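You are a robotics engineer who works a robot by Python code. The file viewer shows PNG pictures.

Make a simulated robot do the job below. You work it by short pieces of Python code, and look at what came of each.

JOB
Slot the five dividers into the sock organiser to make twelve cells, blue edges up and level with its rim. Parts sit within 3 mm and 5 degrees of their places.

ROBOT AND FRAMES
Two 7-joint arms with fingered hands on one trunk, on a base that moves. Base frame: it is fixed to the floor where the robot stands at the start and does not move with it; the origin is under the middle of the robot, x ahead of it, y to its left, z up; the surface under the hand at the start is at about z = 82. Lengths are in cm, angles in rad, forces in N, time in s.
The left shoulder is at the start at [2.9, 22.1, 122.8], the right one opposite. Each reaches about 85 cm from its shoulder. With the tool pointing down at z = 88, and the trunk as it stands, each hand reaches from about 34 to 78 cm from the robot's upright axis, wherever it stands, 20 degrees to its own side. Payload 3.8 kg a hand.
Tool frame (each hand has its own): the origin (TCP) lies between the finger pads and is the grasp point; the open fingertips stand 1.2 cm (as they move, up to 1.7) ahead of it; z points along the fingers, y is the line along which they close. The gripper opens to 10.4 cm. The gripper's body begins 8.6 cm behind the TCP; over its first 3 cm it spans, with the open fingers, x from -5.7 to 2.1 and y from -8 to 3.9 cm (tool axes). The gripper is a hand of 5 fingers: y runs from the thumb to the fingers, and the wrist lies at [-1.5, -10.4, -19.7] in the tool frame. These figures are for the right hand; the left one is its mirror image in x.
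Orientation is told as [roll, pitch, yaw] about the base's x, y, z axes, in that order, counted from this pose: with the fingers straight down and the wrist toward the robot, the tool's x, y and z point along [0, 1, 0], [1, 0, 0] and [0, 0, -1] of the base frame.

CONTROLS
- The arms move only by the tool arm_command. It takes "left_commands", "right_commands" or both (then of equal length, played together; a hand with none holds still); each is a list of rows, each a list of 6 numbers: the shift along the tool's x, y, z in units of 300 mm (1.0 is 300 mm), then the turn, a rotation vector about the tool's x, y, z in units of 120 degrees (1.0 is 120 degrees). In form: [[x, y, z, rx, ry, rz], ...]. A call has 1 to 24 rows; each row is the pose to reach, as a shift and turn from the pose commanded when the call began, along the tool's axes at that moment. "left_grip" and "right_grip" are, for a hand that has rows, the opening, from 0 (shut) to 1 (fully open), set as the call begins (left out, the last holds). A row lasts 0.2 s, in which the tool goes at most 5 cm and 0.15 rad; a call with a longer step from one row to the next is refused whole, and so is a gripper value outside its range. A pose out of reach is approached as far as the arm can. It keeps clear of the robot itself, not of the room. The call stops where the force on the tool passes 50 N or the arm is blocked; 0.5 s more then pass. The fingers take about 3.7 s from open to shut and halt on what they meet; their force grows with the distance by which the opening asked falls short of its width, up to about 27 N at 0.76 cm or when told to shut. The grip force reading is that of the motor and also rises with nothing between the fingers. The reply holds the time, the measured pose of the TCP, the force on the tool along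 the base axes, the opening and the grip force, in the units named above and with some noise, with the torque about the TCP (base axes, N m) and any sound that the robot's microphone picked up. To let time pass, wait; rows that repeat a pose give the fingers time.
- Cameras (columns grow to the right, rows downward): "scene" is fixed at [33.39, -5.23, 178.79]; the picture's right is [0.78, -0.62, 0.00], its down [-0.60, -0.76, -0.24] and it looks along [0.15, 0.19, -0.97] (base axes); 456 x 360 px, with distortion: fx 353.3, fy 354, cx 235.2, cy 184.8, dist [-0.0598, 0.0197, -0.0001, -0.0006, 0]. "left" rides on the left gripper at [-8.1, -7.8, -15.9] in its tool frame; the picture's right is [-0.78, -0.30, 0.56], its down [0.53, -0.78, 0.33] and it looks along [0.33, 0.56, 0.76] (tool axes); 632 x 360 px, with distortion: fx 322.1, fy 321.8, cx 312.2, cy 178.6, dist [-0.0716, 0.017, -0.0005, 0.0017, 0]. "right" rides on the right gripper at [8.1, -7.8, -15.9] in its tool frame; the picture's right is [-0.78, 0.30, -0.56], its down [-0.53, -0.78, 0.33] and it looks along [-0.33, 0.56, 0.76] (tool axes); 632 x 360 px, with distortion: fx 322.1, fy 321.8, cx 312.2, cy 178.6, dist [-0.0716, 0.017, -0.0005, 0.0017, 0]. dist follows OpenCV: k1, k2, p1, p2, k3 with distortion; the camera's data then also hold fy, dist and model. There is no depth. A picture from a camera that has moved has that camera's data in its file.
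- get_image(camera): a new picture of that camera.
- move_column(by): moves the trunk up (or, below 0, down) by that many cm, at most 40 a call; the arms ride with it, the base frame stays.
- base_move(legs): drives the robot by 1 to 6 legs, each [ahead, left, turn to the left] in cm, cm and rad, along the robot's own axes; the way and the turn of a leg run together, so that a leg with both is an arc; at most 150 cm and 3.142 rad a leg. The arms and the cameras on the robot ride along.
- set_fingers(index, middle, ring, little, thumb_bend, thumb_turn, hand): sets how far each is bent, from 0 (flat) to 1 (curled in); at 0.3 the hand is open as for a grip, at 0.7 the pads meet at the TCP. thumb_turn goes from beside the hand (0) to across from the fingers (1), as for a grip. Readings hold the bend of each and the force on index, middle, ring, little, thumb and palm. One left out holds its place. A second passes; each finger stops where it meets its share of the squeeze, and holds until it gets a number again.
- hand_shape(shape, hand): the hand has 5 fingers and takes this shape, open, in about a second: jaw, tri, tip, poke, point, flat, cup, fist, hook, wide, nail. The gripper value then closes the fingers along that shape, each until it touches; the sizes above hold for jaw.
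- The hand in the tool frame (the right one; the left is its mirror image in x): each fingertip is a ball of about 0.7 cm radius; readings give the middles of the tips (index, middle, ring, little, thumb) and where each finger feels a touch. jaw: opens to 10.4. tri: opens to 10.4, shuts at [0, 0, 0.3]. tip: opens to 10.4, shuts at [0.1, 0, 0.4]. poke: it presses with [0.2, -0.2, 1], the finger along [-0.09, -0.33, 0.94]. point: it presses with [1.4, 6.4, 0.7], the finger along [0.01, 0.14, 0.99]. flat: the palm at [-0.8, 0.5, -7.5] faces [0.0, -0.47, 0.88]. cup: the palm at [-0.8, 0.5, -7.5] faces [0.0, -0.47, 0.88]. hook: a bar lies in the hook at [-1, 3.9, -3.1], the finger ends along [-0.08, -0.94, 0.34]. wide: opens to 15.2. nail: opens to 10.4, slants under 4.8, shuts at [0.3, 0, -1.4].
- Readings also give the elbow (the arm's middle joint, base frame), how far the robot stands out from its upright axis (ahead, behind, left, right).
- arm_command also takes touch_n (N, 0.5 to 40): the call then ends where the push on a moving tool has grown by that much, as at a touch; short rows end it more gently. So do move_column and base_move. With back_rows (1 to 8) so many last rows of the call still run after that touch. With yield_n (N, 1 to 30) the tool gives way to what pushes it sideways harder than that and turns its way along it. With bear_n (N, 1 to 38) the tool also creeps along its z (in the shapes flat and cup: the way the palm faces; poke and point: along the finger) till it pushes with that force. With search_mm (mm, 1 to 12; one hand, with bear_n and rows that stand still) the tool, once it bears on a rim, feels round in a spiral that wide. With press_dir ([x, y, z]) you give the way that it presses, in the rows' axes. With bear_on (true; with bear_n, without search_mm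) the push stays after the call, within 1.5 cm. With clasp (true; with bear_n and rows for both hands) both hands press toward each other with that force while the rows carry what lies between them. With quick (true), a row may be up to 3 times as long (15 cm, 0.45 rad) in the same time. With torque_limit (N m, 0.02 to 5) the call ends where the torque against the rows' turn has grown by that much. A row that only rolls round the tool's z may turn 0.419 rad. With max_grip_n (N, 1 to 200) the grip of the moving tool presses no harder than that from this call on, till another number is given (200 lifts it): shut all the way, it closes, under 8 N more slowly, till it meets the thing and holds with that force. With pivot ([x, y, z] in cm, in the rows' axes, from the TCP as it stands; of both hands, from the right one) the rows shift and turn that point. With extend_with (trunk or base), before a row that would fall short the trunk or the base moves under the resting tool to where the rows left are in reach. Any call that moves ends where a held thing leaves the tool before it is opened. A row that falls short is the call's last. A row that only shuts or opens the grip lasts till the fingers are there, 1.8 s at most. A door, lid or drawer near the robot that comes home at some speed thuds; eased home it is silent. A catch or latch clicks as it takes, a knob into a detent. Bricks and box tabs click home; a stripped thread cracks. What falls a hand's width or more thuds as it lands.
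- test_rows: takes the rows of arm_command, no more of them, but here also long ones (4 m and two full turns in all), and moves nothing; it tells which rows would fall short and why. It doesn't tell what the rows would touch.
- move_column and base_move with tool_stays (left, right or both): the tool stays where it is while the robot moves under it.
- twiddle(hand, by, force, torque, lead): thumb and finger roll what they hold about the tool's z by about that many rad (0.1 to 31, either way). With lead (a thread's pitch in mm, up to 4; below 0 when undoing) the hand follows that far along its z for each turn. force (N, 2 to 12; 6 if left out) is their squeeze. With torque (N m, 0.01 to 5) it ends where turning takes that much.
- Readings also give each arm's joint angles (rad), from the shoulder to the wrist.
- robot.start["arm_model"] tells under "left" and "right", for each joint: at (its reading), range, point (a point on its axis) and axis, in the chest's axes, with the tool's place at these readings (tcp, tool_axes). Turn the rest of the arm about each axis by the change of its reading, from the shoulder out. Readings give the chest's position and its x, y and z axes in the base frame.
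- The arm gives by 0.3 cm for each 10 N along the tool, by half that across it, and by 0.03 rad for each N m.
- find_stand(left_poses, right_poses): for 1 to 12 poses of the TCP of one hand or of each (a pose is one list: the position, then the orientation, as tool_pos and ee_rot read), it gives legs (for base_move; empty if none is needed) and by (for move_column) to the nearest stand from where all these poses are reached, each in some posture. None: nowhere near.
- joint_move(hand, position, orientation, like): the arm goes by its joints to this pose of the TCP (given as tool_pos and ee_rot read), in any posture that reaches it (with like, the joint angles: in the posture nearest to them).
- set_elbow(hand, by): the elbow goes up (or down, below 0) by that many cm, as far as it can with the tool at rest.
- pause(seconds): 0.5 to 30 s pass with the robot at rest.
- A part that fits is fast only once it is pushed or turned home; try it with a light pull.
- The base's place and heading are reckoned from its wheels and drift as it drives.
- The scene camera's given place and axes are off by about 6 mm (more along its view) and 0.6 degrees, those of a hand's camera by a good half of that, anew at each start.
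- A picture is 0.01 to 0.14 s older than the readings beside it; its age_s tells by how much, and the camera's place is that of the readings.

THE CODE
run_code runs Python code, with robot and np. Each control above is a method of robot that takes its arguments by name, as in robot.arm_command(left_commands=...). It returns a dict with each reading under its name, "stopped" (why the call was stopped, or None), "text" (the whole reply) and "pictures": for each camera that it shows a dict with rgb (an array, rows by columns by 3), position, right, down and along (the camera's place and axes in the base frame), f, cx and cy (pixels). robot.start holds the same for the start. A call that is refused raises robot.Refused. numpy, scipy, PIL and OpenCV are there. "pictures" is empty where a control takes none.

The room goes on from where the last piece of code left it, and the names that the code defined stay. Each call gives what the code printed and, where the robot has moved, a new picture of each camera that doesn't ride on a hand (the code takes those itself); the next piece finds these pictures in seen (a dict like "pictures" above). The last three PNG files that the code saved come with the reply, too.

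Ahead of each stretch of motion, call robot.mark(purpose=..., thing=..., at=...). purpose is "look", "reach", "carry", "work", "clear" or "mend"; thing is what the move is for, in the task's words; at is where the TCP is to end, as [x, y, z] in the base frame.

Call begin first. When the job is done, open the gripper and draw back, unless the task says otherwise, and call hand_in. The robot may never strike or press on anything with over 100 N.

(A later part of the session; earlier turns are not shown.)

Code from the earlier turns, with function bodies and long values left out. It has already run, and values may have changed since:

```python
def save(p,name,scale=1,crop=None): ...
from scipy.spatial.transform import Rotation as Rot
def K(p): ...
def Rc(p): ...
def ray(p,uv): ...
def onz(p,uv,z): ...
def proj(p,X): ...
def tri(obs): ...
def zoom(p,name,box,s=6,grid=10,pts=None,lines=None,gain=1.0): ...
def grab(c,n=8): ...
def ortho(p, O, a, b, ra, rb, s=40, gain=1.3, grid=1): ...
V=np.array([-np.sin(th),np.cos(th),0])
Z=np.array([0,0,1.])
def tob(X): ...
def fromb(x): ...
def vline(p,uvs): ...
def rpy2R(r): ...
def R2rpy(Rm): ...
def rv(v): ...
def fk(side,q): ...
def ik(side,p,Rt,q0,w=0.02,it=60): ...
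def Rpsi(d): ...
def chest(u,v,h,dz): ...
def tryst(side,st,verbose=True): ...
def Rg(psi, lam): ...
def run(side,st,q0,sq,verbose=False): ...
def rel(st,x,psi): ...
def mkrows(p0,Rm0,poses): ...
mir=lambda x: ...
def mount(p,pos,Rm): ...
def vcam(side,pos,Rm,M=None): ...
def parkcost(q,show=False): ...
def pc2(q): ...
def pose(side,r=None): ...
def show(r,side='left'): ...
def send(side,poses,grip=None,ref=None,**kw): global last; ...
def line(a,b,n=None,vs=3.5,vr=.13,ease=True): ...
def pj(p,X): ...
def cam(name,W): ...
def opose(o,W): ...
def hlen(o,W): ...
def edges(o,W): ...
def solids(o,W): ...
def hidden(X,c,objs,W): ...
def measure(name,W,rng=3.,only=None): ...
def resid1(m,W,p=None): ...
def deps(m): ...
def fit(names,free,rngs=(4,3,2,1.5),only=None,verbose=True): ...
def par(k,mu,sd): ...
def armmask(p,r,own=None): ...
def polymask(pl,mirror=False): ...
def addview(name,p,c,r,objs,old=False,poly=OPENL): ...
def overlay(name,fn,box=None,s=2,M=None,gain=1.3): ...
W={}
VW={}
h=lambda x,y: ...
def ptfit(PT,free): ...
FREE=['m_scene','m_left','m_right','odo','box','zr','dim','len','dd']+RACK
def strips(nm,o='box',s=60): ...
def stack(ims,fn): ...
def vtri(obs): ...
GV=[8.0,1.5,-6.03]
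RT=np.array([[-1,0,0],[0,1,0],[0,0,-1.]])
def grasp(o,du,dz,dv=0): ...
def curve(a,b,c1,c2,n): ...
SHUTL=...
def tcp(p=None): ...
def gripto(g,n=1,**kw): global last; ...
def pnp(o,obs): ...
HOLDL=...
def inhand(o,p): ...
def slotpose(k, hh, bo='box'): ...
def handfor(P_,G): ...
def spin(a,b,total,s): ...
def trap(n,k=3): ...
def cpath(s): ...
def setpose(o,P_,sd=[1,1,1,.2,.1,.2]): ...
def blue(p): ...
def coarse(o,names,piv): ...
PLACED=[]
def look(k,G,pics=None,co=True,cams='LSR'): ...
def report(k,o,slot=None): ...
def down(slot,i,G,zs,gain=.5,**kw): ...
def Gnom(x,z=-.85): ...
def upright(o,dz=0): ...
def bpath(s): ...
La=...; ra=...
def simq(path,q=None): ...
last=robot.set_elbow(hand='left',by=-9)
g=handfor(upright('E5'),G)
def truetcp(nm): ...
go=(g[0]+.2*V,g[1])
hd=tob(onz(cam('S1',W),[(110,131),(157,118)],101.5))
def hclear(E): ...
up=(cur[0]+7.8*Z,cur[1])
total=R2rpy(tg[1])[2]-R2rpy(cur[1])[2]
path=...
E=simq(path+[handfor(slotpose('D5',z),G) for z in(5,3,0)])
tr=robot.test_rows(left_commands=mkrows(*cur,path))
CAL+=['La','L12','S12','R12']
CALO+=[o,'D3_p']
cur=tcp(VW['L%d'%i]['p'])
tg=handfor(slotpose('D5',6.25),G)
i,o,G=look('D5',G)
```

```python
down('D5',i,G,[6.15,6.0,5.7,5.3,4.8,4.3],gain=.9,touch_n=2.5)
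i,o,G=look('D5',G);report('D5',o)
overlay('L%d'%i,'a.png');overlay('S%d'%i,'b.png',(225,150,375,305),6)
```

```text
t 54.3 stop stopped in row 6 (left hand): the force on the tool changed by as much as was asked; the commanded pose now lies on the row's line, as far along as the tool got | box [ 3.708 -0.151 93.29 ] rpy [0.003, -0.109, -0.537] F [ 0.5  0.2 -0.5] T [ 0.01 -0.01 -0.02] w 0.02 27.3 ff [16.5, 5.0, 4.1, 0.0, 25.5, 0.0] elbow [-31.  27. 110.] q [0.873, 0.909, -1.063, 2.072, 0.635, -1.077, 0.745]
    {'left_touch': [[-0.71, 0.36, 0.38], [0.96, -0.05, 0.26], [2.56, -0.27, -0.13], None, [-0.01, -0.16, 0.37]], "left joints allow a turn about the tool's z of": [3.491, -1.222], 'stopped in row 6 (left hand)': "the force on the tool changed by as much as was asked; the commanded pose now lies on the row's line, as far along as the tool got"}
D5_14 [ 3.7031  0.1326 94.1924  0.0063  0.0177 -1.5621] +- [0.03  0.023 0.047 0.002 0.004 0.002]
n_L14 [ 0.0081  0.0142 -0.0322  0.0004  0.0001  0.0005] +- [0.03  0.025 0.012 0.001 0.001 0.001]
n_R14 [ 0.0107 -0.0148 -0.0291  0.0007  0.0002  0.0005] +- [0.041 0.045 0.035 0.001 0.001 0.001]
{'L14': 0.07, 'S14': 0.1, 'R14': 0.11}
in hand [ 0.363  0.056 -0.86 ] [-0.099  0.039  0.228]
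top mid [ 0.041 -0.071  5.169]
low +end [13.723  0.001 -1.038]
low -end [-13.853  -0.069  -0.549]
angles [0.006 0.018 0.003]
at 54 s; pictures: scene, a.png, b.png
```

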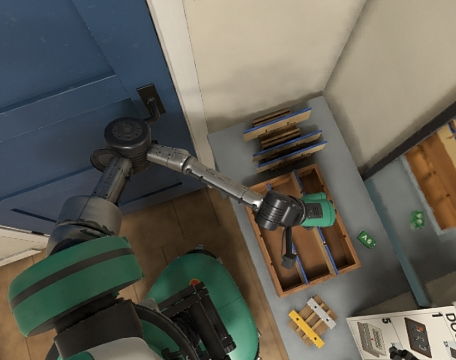

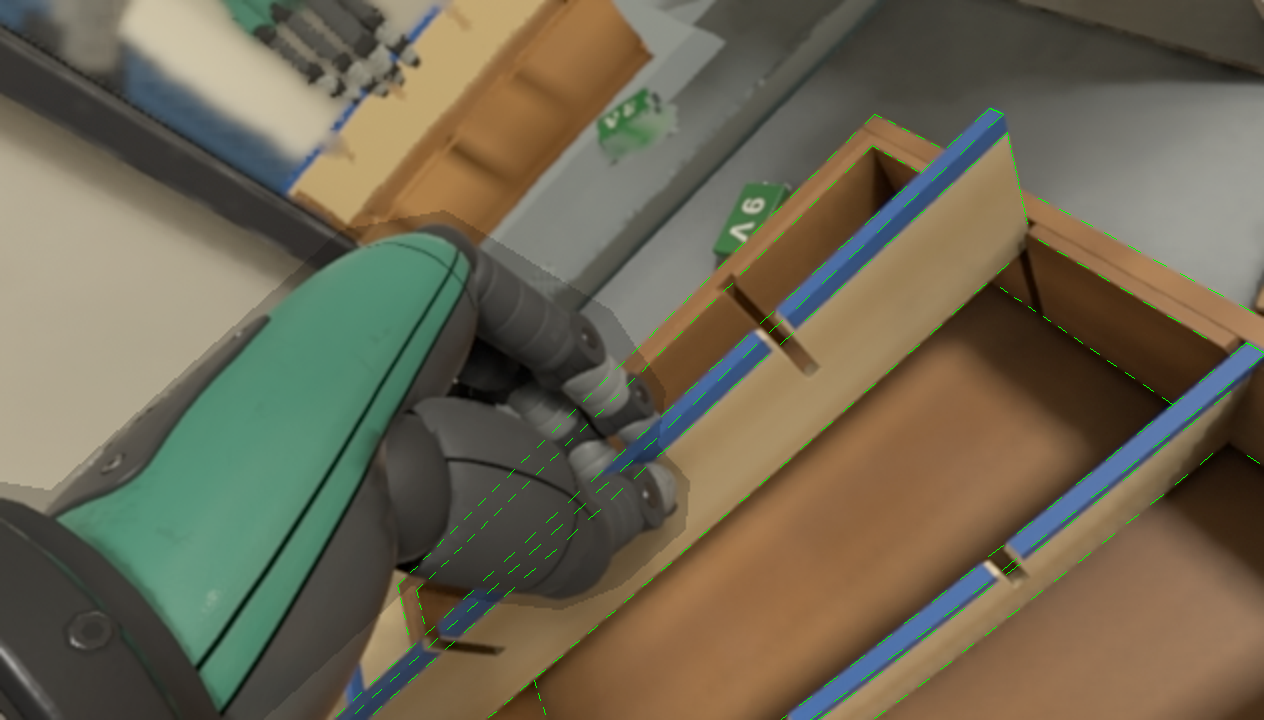

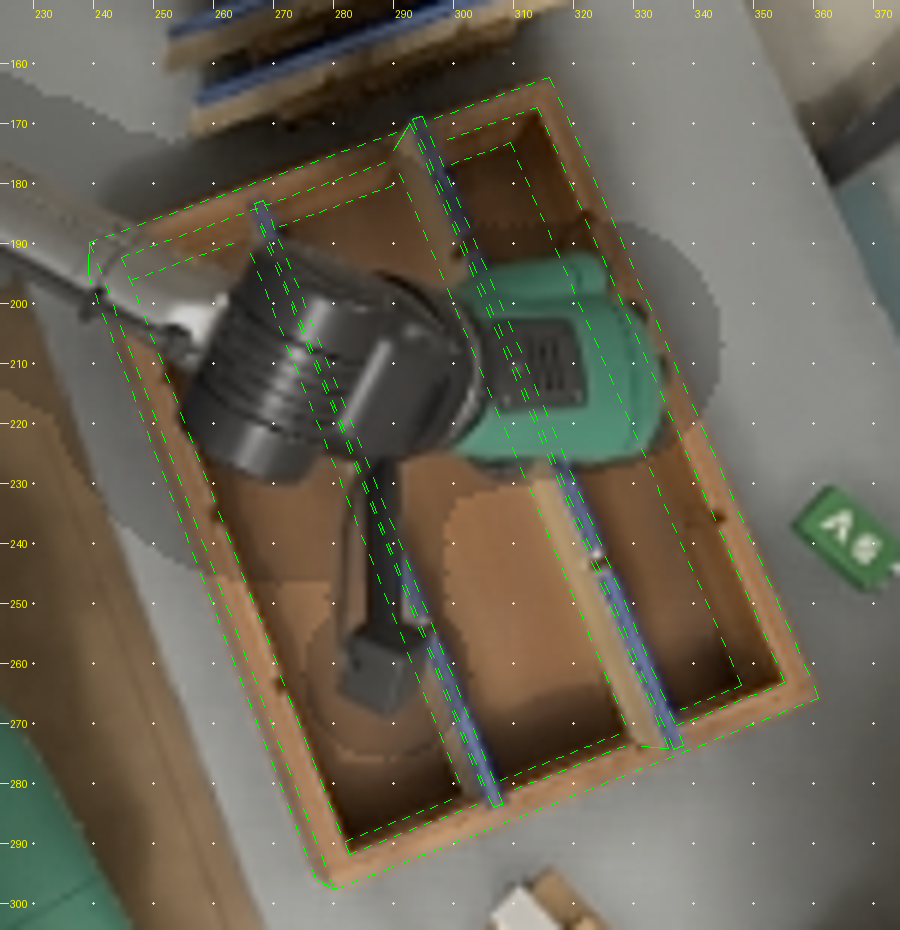

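```python
down('D5',i,G,[5.15,4.9,4.5,4.0,3.5,3.0,2.5,2.0,1.5,1.0,.5,.2,0,-.2,-.35],gain=.9,touch_n=4)
i,o,G=look('D5',G);report('D5',o)
overlay('L%d'%i,'a.png')
```

```text
t 57.9 stop stopped in row 15 (left hand): the force on the tool changed by as much as was asked; the commanded pose now lies on the row's line, as far along as the tool got | box [ 3.667 -0.154 88.17 ] rpy [-0.015, -0.106, -0.535] F [-0.  -1.2  0.8] T [ 0.01  0.   -0.01] w 0.02 27.2 ff [16.8, 4.9, 3.9, 0.1, 24.8, 0.0] elbow [-32.  26. 108.] q [0.785, 0.888, -1.091, 1.993, 0.552, -0.962, 0.752]
    {'left_touch': [[-0.69, 0.39, 0.39], [1.05, 0.01, 0.27], [2.58, -0.41, -0.12], None, [-0.01, -0.2, 0.32]], "left joints allow a turn about the tool's z of": [3.491, -2.269], 'stopped in row 15 (left hand)': "the force on the tool changed by as much as was asked; the commanded pose now lies on the row's line, as far along as the tool got"}
D5_15 [ 3.7701  0.1828 89.0202  0.0041 -0.0023 -1.5669] +- [0.039 0.044 0.058 0.005 0.006 0.004]
n_L15 [ 0.0644  0.0258  0.019  -0.0008  0.0013  0.0009] +- [0.028 0.023 0.014 0.001 0.001 0.001]
n_R15 [ 0.0165 -0.0202 -0.0343  0.0007  0.0003  0.0003] +- [0.045 0.048 0.035 0.001 0.001 0.001]
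{'L15': 0.08, 'S15': 0.08, 'R15': 0.1}
in hand [ 0.307  0.079 -0.683] [-0.096  0.038  0.224]
top mid [-0.009 -0.004 -0.003]
low +end [13.795 -0.011 -5.934]
low -end [-13.785   0.052  -5.999]
angles [ 0.004 -0.002 -0.002]
at 58 s; pictures: scene, a.png
```

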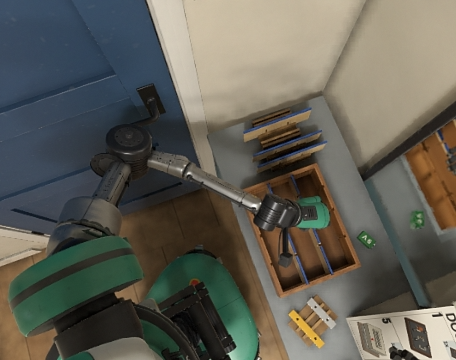

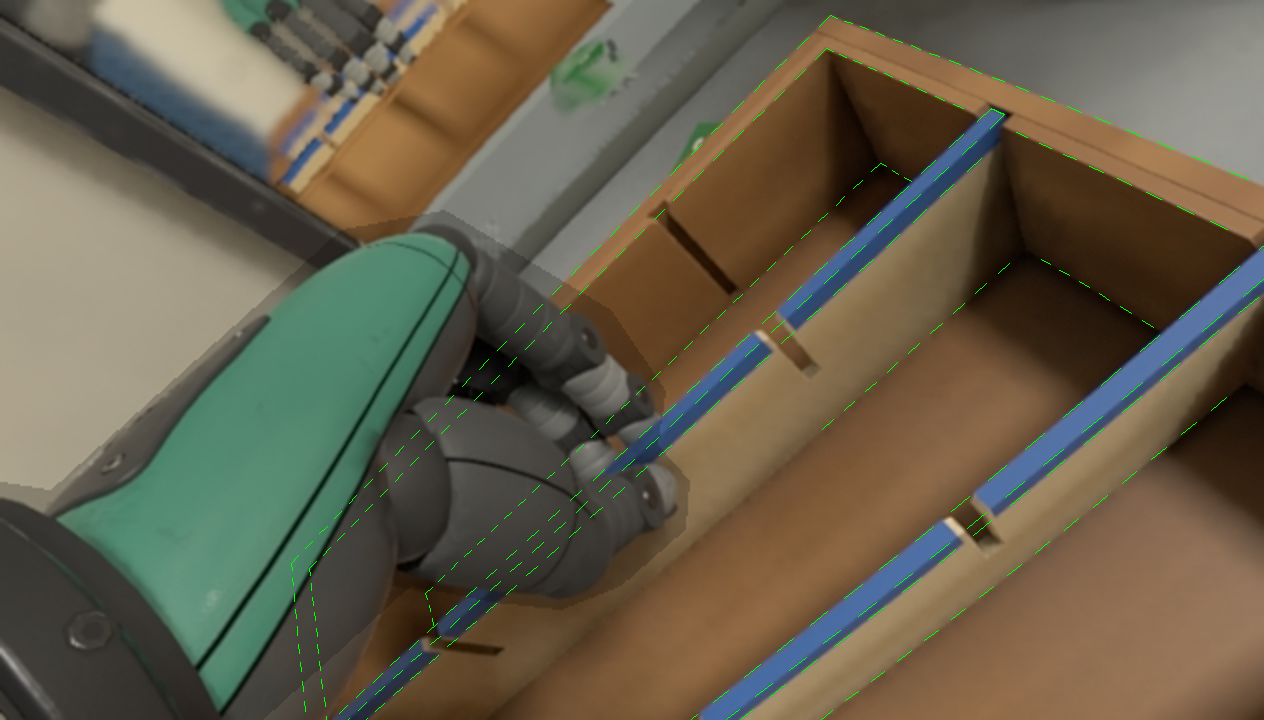

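```python
setpose('D5_p',opose(o,W),[.1,.2,.1,.02,.01,.005]);PLACED.append('D5_p')
GS=(np.array([.7,0.0,-.75]),RT@Rot.from_euler('xyz',[-.09,-.035,.21]).as_matrix())
def leave(thing,o):
    P_=opose(o,W);hov=handfor((P_[0]+3.8*Z,P_[1]),GS);cur=tcp()
    up=(cur[0]+3.6*Z,cur[1]);total=R2rpy(hov[1])[2]-R2rpy(cur[1])[2]
    n=int(max(abs(total)/.135,np.linalg.norm(hov[0]-up[0])/3.2))+4
    path=[(cur[0]+z*Z,cur[1]) for z in(.8,2,3.2)]+[(up[0]+(hov[0]-up[0])*s+Z*1.3*np.sin(np.pi*s**.8),spin(up,hov,total,s)) for s in trap(n,4)]
    E=simq(path);tr=robot.test_rows(left_commands=mkrows(*cur,path));print(hclear(E),tr['text'])
    assert tr['text'].startswith('every') and hclear(E)[0]>9.5 and hclear(E)[1]<31.5
    robot.mark(purpose='clear',thing=thing,at=[float(x) for x in up[0]])
    gripto(.15)
    robot.mark(purpose='reach',thing='short divider',at=[float(x) for x in hov[0]-3.8*Z])
    send('left',path,ref=cur)
def rack(nm,objs):
    for k in objs: par(k,W[k],[.5,.5,.03,.05,.003,.05])
    addview('L'+nm,grab('left'),'left',last,['box']+objs+PLACED,poly=SHUTL);addview('S'+nm,grab('scene'),'scene',last,['box']+objs+PLACED);addview('R'+nm,grab('right'),'right',last,['box']+objs+PLACED)
    fit(['S'+nm,'R'+nm],objs+['n_R'+nm],(2.5,2,1.5),verbose=0)
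    fit(['L'+nm,'S'+nm,'R'+nm],objs+PLACED+['n_R'+nm,'n_L'+nm],(5,4,3,2,1.5,1.2),verbose=2);overlay('L'+nm,'a.png');overlay('R'+nm,'b.png',(0,0,280,250),4)
leave('long divider','E4');rack('c',['E1','E2','E4'])
```

```text
(np.float64(11.70019463810266), np.float64(27.906010651657258)) every row is in reach
left fingertips at the last pose, as now bent (base frame): [[69.3, 19.9, 91.5], [67.6, 20.5, 91.5], [66.1, 20.9, 92.0], [64.8, 21.7, 93.3], [68.2, 19.0, 91.7]]
t 59.1 stop None | box [ 3.702 -0.132 88.13 ] rpy [-0.015, -0.106, -0.535] F [-0.3 -0.2  0.4] T [ 0.02 -0.    0.  ] w 1.58 0.0 ff [0.0, 0.0, 0.0, 0.1, 0.0, 0.1] elbow [-32.  26. 108.] q [0.785, 0.888, -1.091, 1.991, 0.552, -0.96, 0.752]
    {'left_mean force': [0.31, 0.11, 0.84], 'right_mean force': [0.11, -0.24, 0.19], "left joints allow a turn about the tool's z of": [3.491, -2.269]}
[[-0.64, 1.5, 0.41], [1.06, 1.37, 0.39], [2.7, 1.51, 0.06], [4.26, 1.77, -1.27], [-0.01, -1.65, 0.27]]
t 63.0 stop None | box [ 6.67  29.695 91.94 ] rpy [0.033, 0.001, 1.07] F [0.1 0.3 0.3] T [-0.02 -0.02 -0.02] w 1.63 0.0 ff [0.0, 0.1, 0.0, 0.0, 0.0, 0.0] elbow [-28.  25. 110.] q [0.935, 0.796, -0.841, 1.41, 0.429, -1.712, 1.552]
    {"left joints allow a turn about the tool's z of": [2.618, -1.047]}
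E1 [ 6.3056 19.4359 88.9111  0.0044  0.0027  0.0227] +- [0.031 0.033 0.025 0.009 0.002 0.003]
E2 [ 6.1983 22.7703 88.9284  0.0028  0.0008  0.0176] +- [0.034 0.029 0.024 0.004 0.002 0.002]
E4 [ 6.0547 30.0401 88.9339 -0.0925  0.0007  0.0219] +- [0.04  0.034 0.027 0.004 0.003 0.002]
D3_p [-3.0396  0.1165 89.0805 -0.0004 -0.0015  1.5764] +- [0.02  0.107 0.085 0.003 0.007 0.002]
D5_p [ 3.7767  0.2589 89.032   0.0021 -0.0011 -1.5659] +- [0.029 0.096 0.076 0.004 0.006 0.002]
n_Rc [ 0.0237 -0.0202 -0.0503  0.0004  0.0004  0.0005] +- [0.041 0.038 0.032 0.001 0.001 0.001]
n_Lc [ 0.0151 -0.0818  0.0217  0.0021  0.0009 -0.0008] +- [0.044 0.04  0.035 0.002 0.002 0.002]
{'Lc': 0.06, 'Sc': 0.1, 'Rc': 0.11}
at 63 s; pictures: scene, a.png, b.png
```

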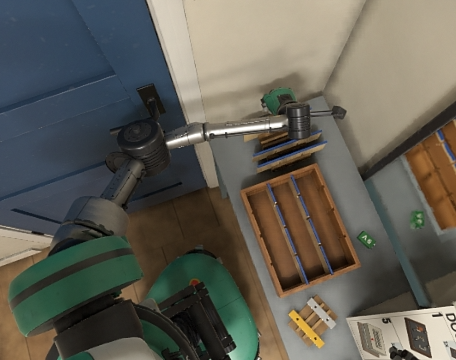

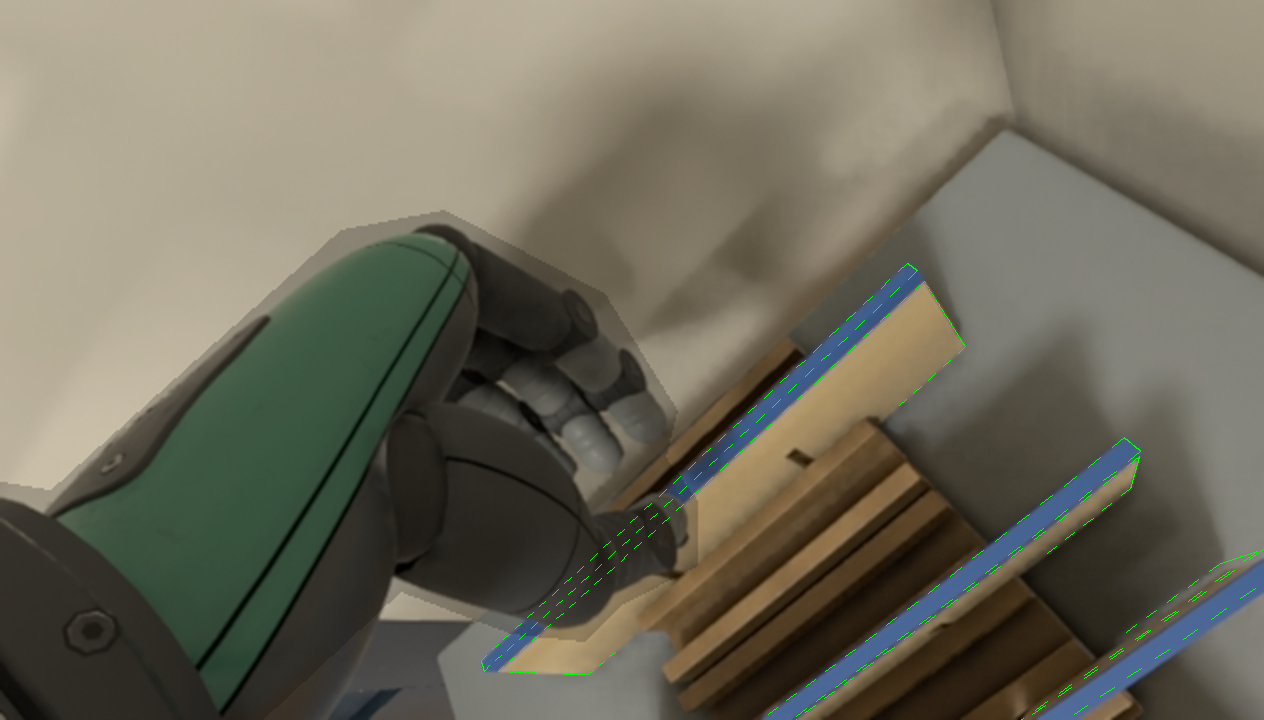

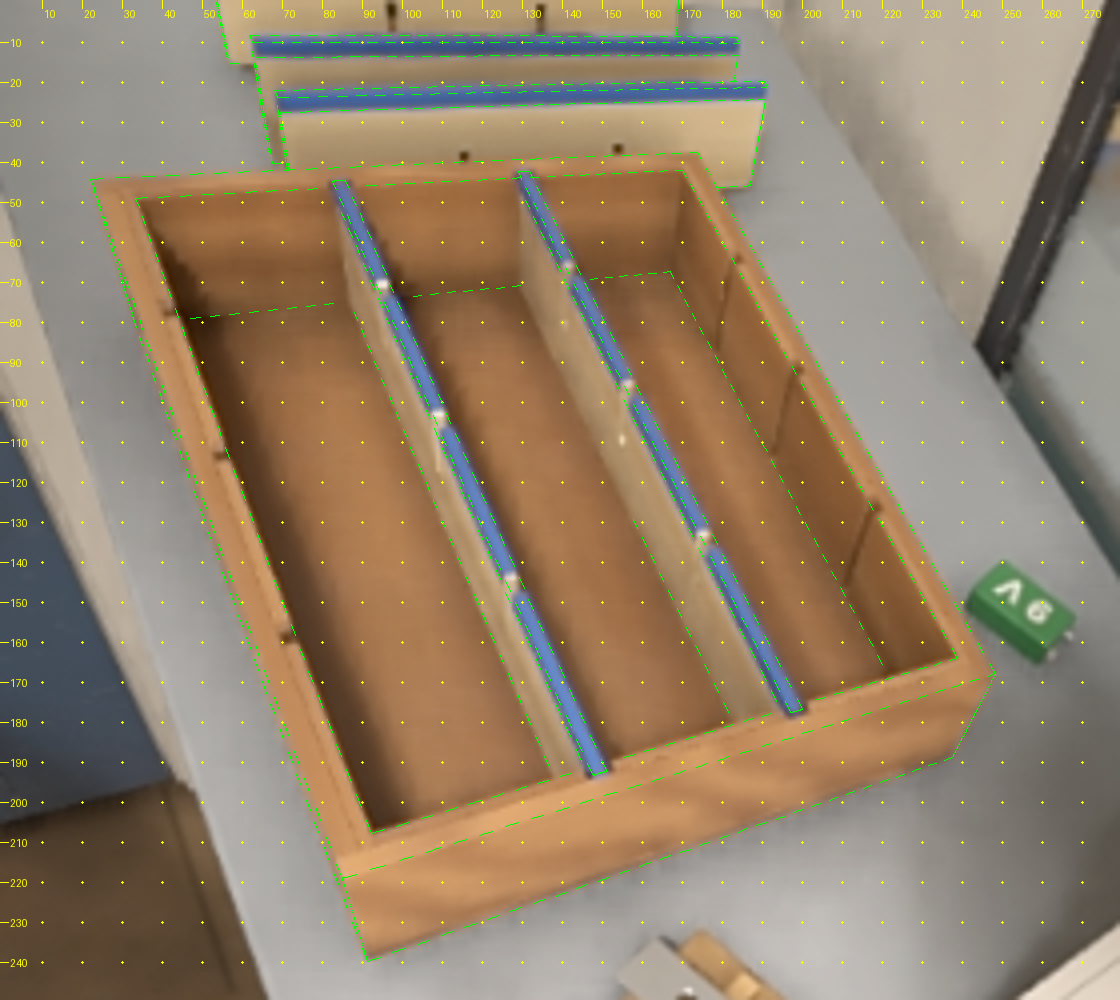

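```python
def pick(o,nm):
    g=handfor(opose(o,W),GS);cur=truetcp(nm);print(tob(cur[0]),tob(g[0]))
    send('left',[(g[0]+z*Z,g[1]) for z in (3.1,2.2,1.2,.4,0)],ref=cur,touch_n=3)
    assert not last['stopped']
    gripto(0.0);return g
g=pick('E4','Lc')
save(grab('left',2),'a.png',2)
def strip(nm,u0,s=70):
    t,Rm=opose('box',W);return ortho(cam(nm,W),t,Rm[:,1],-Rm[:,0],(-8,10),(-u0-.9,-u0+.9),s,grid=.5)
stack([strip('La',-10.2),strip('R0',-10.2),strip('L11',-10.2),strip('La',-3.4),strip('L15',-3.4),strip('L15',3.4),strip('L15',10.2),strip('R0',10.2)],'b.png')
```

```text
[ 6.69  29.633 92.061] [ 6.715 29.907 88.16 ]
t 65.1 stop None | box [ 6.907 30.034 88.   ] rpy [0.032, 0.009, 1.068] F [ 0.2 -0.2 -0.9] T [ 0.    0.03 -0.02] w 1.63 0.1 ff [0.0, 0.0, 0.0, 0.1, 0.0, 0.0] elbow [-29.  25. 109.] q [0.894, 0.763, -0.852, 1.33, 0.403, -1.625, 1.564]
    {"left joints allow a turn about the tool's z of": [2.443, -0.873]}
t 66.6 stop None | box [ 6.822 30.101 87.95 ] rpy [0.032, 0.008, 1.068] F [-0.6 -0.2  0.4] T [-0.03 -0.02 -0.11] w 0.0 27.0 ff [14.4, 8.8, 2.6, 0.1, 24.3, 0.0] elbow [-29.  25. 109.] q [0.894, 0.764, -0.852, 1.332, 0.403, -1.623, 1.564]
    {'left_mean force': [-0.22, -0.36, 0.12], 'left_touch': [[-0.17, 0.23, 0.24], [0.94, 0.12, 0.26], [2.65, -0.29, 0.01], None, [-0.03, -0.2, 0.25]], 'right_mean force': [0.4, -0.01, 0.03], "left joints allow a turn about the tool's z of": [2.443, -0.873]}
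[[-0.15, 0.75, 0.32], [0.98, 0.5, 0.39], [2.58, 0.24, -0.03], [4.26, 0.38, -1.12], [-0.11, -0.55, 0.25]]
at 67 s; pictures: scene, a.png, b.png
```

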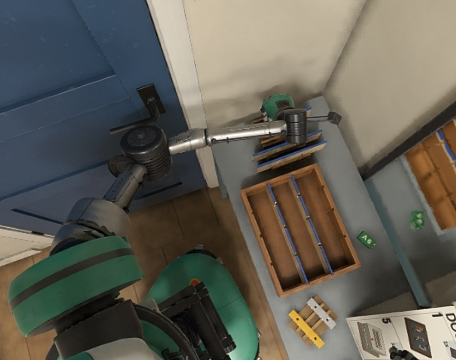

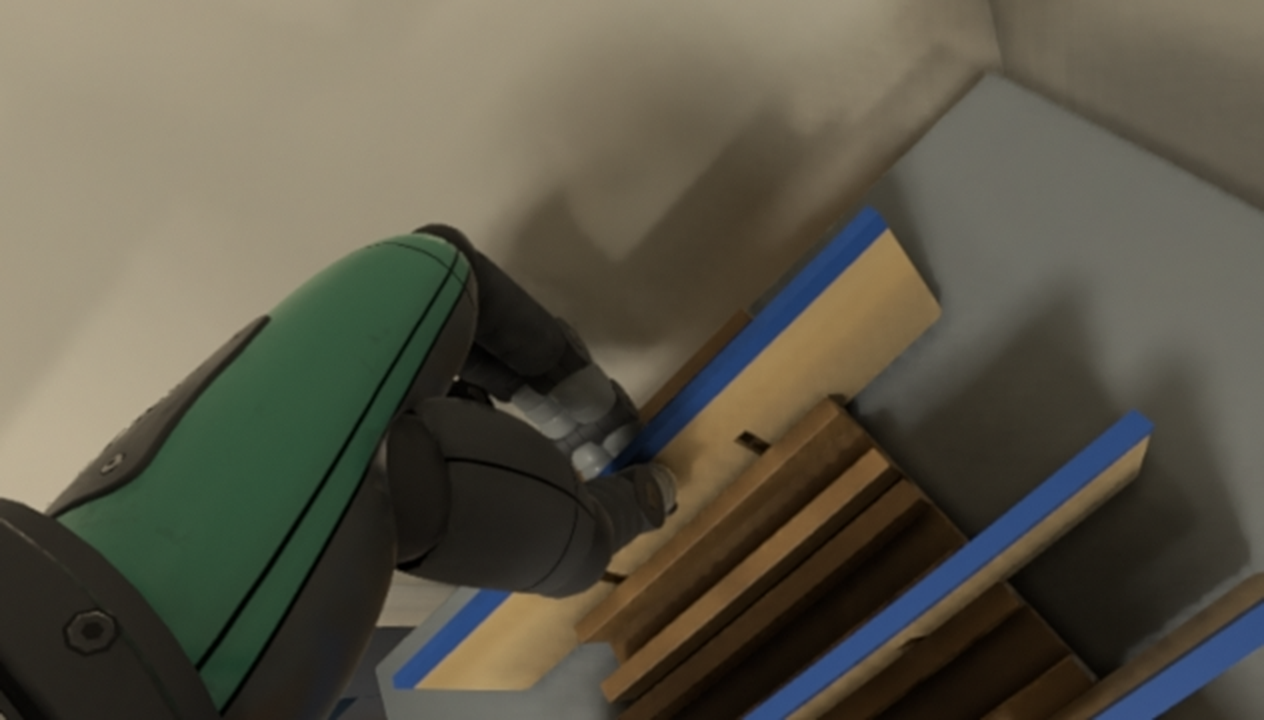

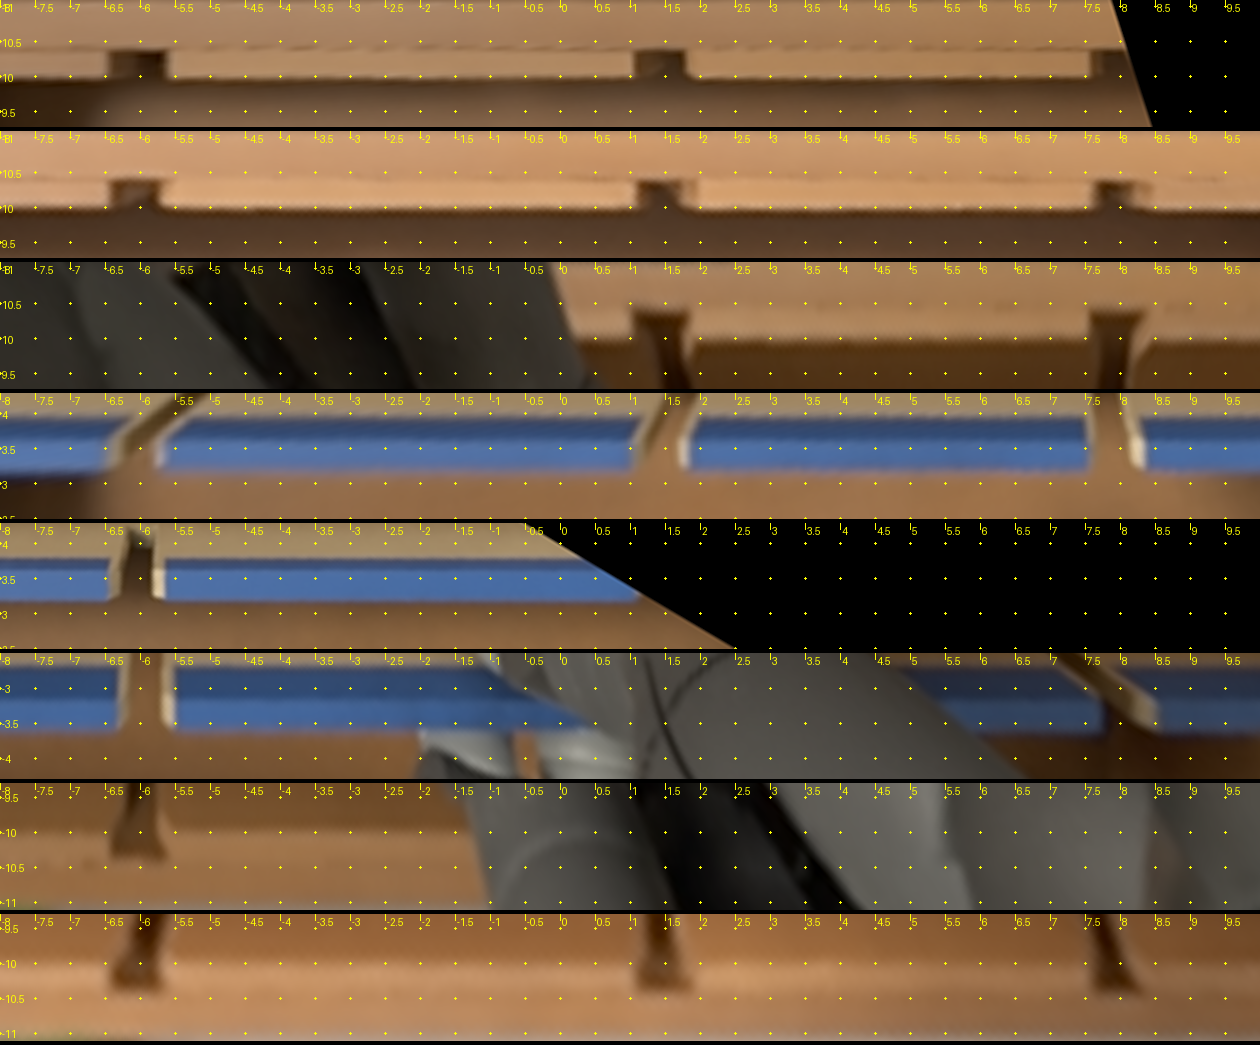

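```python
Ld=grab('left');addview('Ld',Ld,'left',last,['E1','E2','E4'],poly=HOLDL);addview('Sd',grab('scene'),'scene',last,['box','E1','E2','E4']+PLACED);addview('Rd',grab('right'),'right',last,['box','E1','E2','E4']+PLACED)
for k in ['E1','E2','E4']:
    z=W[k][2];coarse(k,['Ld','Sd','Rd'],opose(k,W)[0]);par(k,W[k],[.5,.5,.05,.05,.005,.05])
fit(['Sd','Rd'],['E1','E2','E4','n_Rd'],(3,2.5,2,1.5),verbose=0)
fit(['Ld','Sd','Rd'],['E1','E2','E4','n_Rd','n_Ld'],(5,4,3,2,1.5,1.2),verbose=2);inhand('E4',Ld)
overlay('Ld','a.png');print(last['left_bend'])
zoom(Ld,'b.png',(210,110,360,290),6,gain=1.8,grid=0);zoom(VW['L15']['p'],'c.png',(210,110,360,290),6,gain=1.8,grid=0)
```

```text
E1 [ 6.2937 19.4864 88.9131 -0.0041  0.0021  0.0203] +- [0.035 0.026 0.028 0.003 0.003 0.003]
E2 [ 6.2698 22.8978 88.9041 -0.0012  0.0033  0.0231] +- [0.029 0.031 0.03  0.003 0.003 0.002]
E4 [ 6.12   30.2087 88.9297 -0.1011  0.0013  0.0275] +- [0.038 0.035 0.04  0.004 0.004 0.003]
n_Rd [ 0.0273 -0.0079 -0.049   0.0008  0.0003  0.0006] +- [0.039 0.039 0.031 0.001 0.001 0.001]
n_Ld [ 0.0182 -0.0419 -0.0045  0.0005  0.0002 -0.0011] +- [0.043 0.037 0.036 0.002 0.002 0.002]
{'Ld': 0.07, 'Sd': 0.1, 'Rd': 0.11}
in hand [ 0.816  0.046 -0.839] [-0.1   -0.035  0.217]
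[0.7, 0.71, 0.71, 0.71, 0.7, 1.0]
at 67 s; pictures: a.png, b.png, c.png
```

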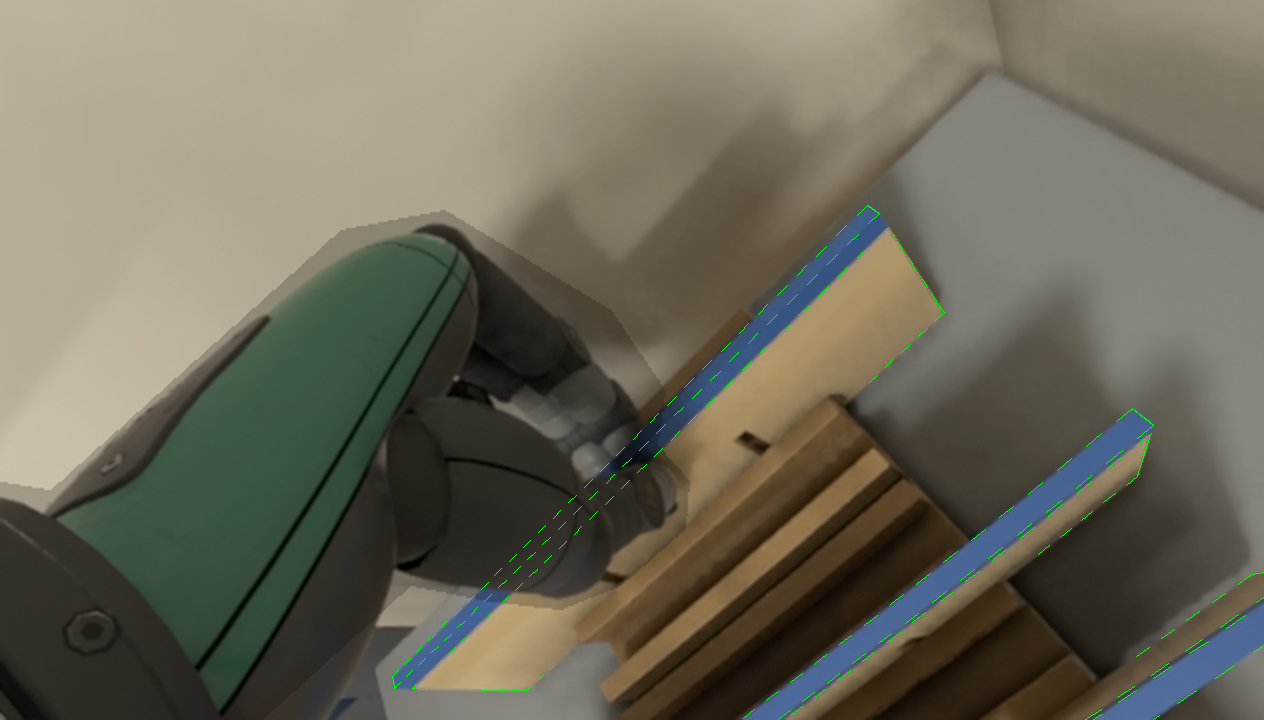

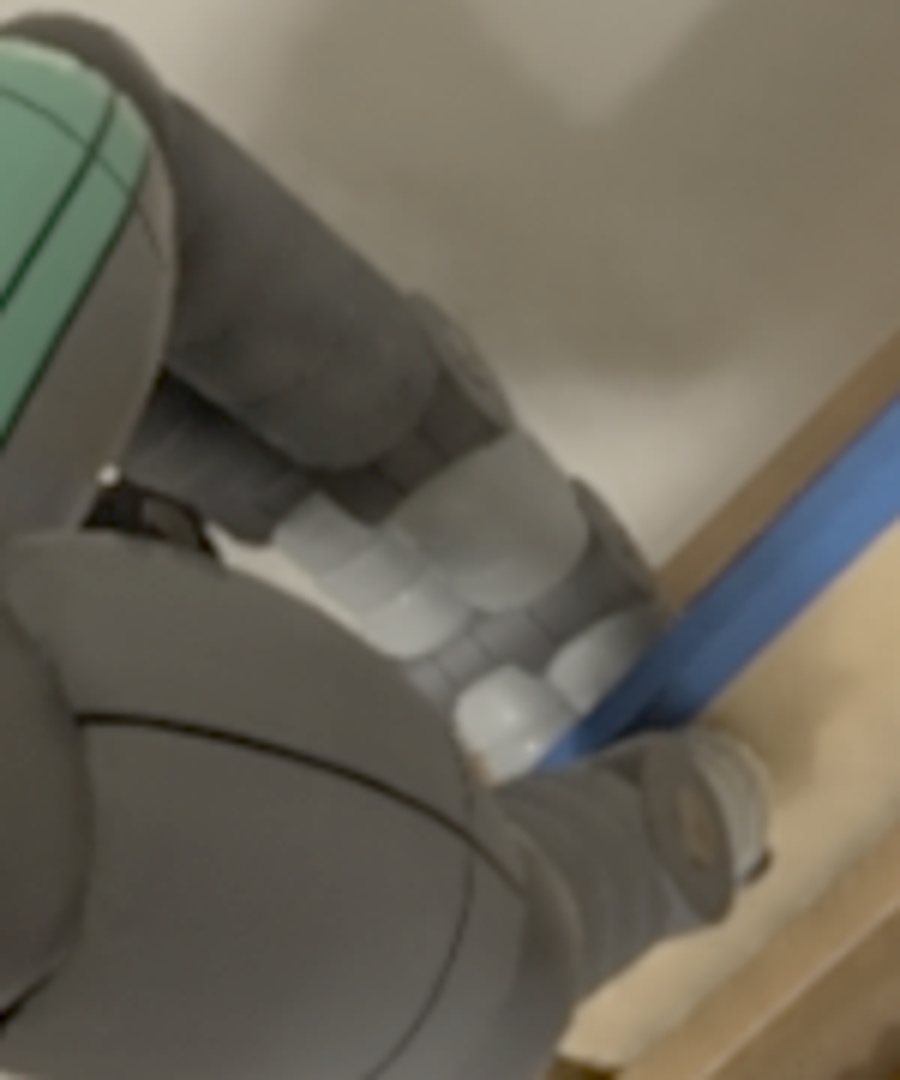

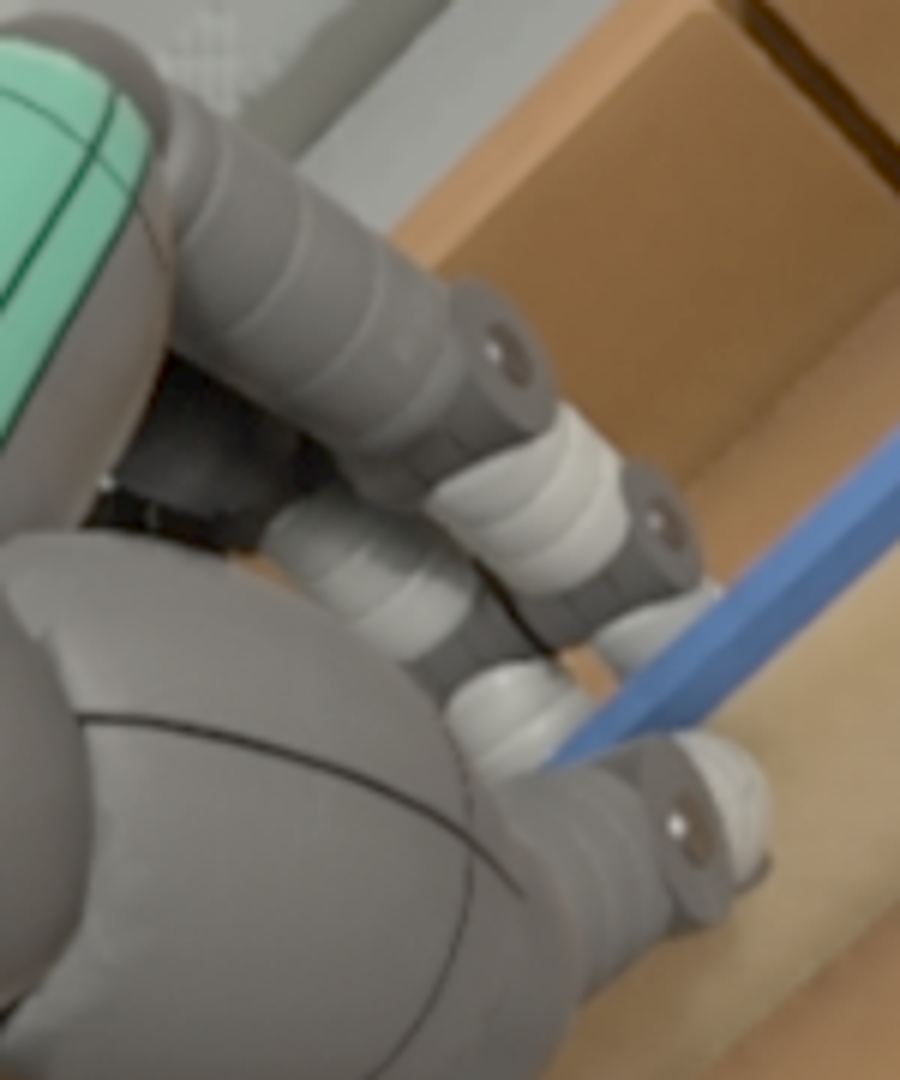

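```python
GS=(np.array([.7,0.0,-.75]),RT@Rot.from_euler('xyz',[-.07,-.035,.08]).as_matrix())
cur=truetcp('Ld');P_=opose('E4',W);g=handfor((P_[0]-.06*V,P_[1]),GS)
robot.mark(purpose='mend',thing='short divider',at=[float(x) for x in g[0]])
send('left',[cur]+line(cur,g,4),ref=cur,grip=.125);print(last['left_fingertips'])
gripto(0.0,max_grip_n=18)
save(grab('left',2),'a.png',2)
```

```text
t 68.7 stop None | box [ 6.736 30.042 88.14 ] rpy [0.038, 0.038, 1.203] F [-0.  -0.9  0.1] T [ 0.01  0.   -0.02] w 1.24 0.0 ff [0.1, 0.0, 0.0, 0.1, 0.0, 0.1] elbow [-27.  24. 109.] q [0.92, 0.71, -0.827, 1.253, 0.405, -1.696, 1.632]
    {"left joints allow a turn about the tool's z of": [2.618, -0.698]}
[[-0.56, 1.38, 0.46], [1.05, 1.33, 0.33], [2.61, 1.44, 0.05], [4.3, 1.6, -1.18], [-0.06, -1.28, 0.26]]
t 70.0 stop None | box [ 6.721 30.153 88.08 ] rpy [0.038, 0.038, 1.201] F [-0.4  0.7  0.1] T [ 0.    0.   -0.07] w 0.05 18.1 ff [8.9, 3.4, 3.7, 0.0, 16.2, 0.0] elbow [-27.  24. 109.] q [0.92, 0.712, -0.829, 1.253, 0.405, -1.695, 1.63]
    {'left_mean force': [0.05, 0.21, 0.12], 'left_touch': [[-0.72, 0.1, 0.37], [1.15, -0.06, 0.28], [2.65, -0.2, 0.06], None, [0.0, -0.26, 0.29]], 'right_mean force': [0.09, 0.14, -0.01], "left joints allow a turn about the tool's z of": [2.618, -0.698]}
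[[-0.6, 0.52, 0.38], [1.1, 0.51, 0.31], [2.81, 0.33, 0.06], [4.23, 0.35, -1.23], [-0.05, -0.86, 0.2]]
at 70 s; pictures: scene, a.png
```

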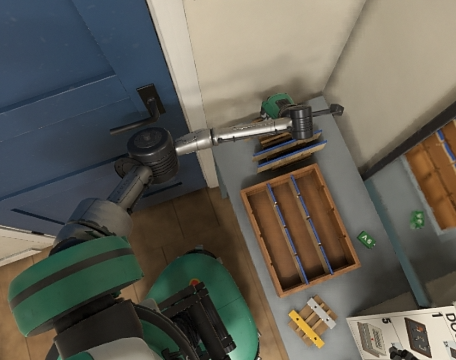

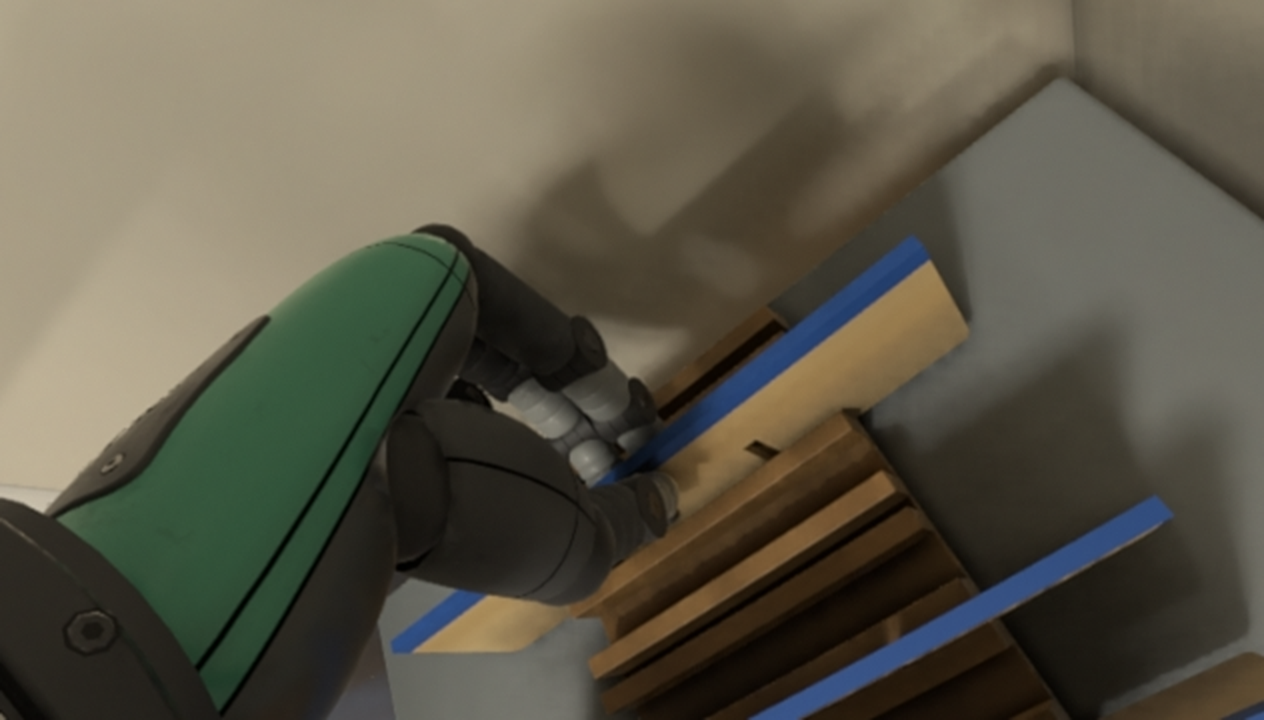

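```python
GV[:]=[7.98,1.46,-6.03]
def carry(k,slot,g,G):
    cur=g;tg=handfor(slotpose(slot,7.1),G);up=(cur[0]+7.8*Z,rv([0,0,-.08])@cur[1]);w=Rot.from_matrix(up[1].T@tg[1]).as_rotvec()
    n=int(np.linalg.norm(tg[0]-up[0])/3.0)+4
    path=[(cur[0]+z*Z,rv([0,0,-a])@cur[1]) for z,a in[(.4,.03),(1.2,.06),(2.4,.08),(4,.08),(5.8,.08),(7.3,.08)]]+[(up[0]+(tg[0]-up[0])*s+Z*.7*np.sin(np.pi*s**.6),up[1]@rv(w*s)) for s in trap(n,4)]
    ext=path+[handfor(slotpose(slot,z),G) for z in(3,0)]
    E=simq(ext);tr=robot.test_rows(left_commands=mkrows(*cur,ext));print(hclear(E),E[-3].round(2),tr['text'])
    assert tr['text'].startswith('every') and hclear(E)[0]>9.5
    robot.mark(purpose='carry',thing='short divider',at=[float(x) for x in ext[-1][0]])
    send('left',path,ref=cur)
    i,o,G=look(k,G);report(k,o,slot);pics(i);return i,o,G
def pics(i): overlay('L%d'%i,'a.png');overlay('R%d'%i,'b.png',(0,0,280,250),4);overlay('S%d'%i,'c.png',(225,150,375,305),5)
GH=(GS[0],RT@Rot.from_euler('xyz',[-.08,-.03,.18]).as_matrix())
i,o,G=carry('D4',2,g,GH)
```

```text
(np.float64(13.652579639826333), np.float64(25.303540777498384)) [-19.88   8.54 105.78  12.06   0.97   0.14  -1.09   1.6    0.26  -2.39   2.05] every row is in reach
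left fingertips at the last pose, as now bent (base frame): [[52.7, -12.4, 87.8], [51.2, -11.7, 88.0], [49.6, -11.1, 88.3], [48.3, -10.5, 89.7], [51.6, -13.4, 88.0]]
t 74.9 stop None | box [ 1.171 -6.065 95.46 ] rpy [0.045, -0.073, 1.081] F [-0.1 -0.3 -0.1] T [-0.    0.01  0.02] w 0.0 17.7 ff [10.3, 2.4, 2.9, 0.1, 15.6, 0.0] elbow [-15.  12. 122.] q [1.653, 0.211, -1.82, 1.597, 1.255, -1.967, 2.581]
    {'left_touch': [[-0.66, 0.16, 0.35], [0.99, -0.11, 0.38], [2.72, -0.46, 0.02], None, [0.0, -0.29, 0.25]], "left joints allow a turn about the tool's z of": [5.236, -0.524]}
D4_16 [ 0.4582 -6.0875 96.1705 -0.0208  0.0101  0.0061] +- [0.02  0.024 0.036 0.002 0.003 0.002]
n_L16 [ 0.0163  0.1503  0.0791 -0.0007 -0.0011 -0.0011] +- [0.032 0.026 0.013 0.001 0.001 0.001]
n_R16 [ 0.0272 -0.0129 -0.0183  0.0004 -0.0001  0.0005] +- [0.041 0.042 0.04  0.001 0.001 0.001]
{'L16': 0.17, 'S16': 0.09, 'R16': 0.13}
in hand [ 0.819 -0.175 -0.675] [-0.1   -0.023  0.18 ]
top mid [ 0.046 -0.211  7.147]
low +end [10.297 -0.335  1.081]
low -end [-10.326  -0.335   1.289]
angles [-0.021  0.01   0.   ]
at 75 s; pictures: scene, a.png, b.png, c.png
```

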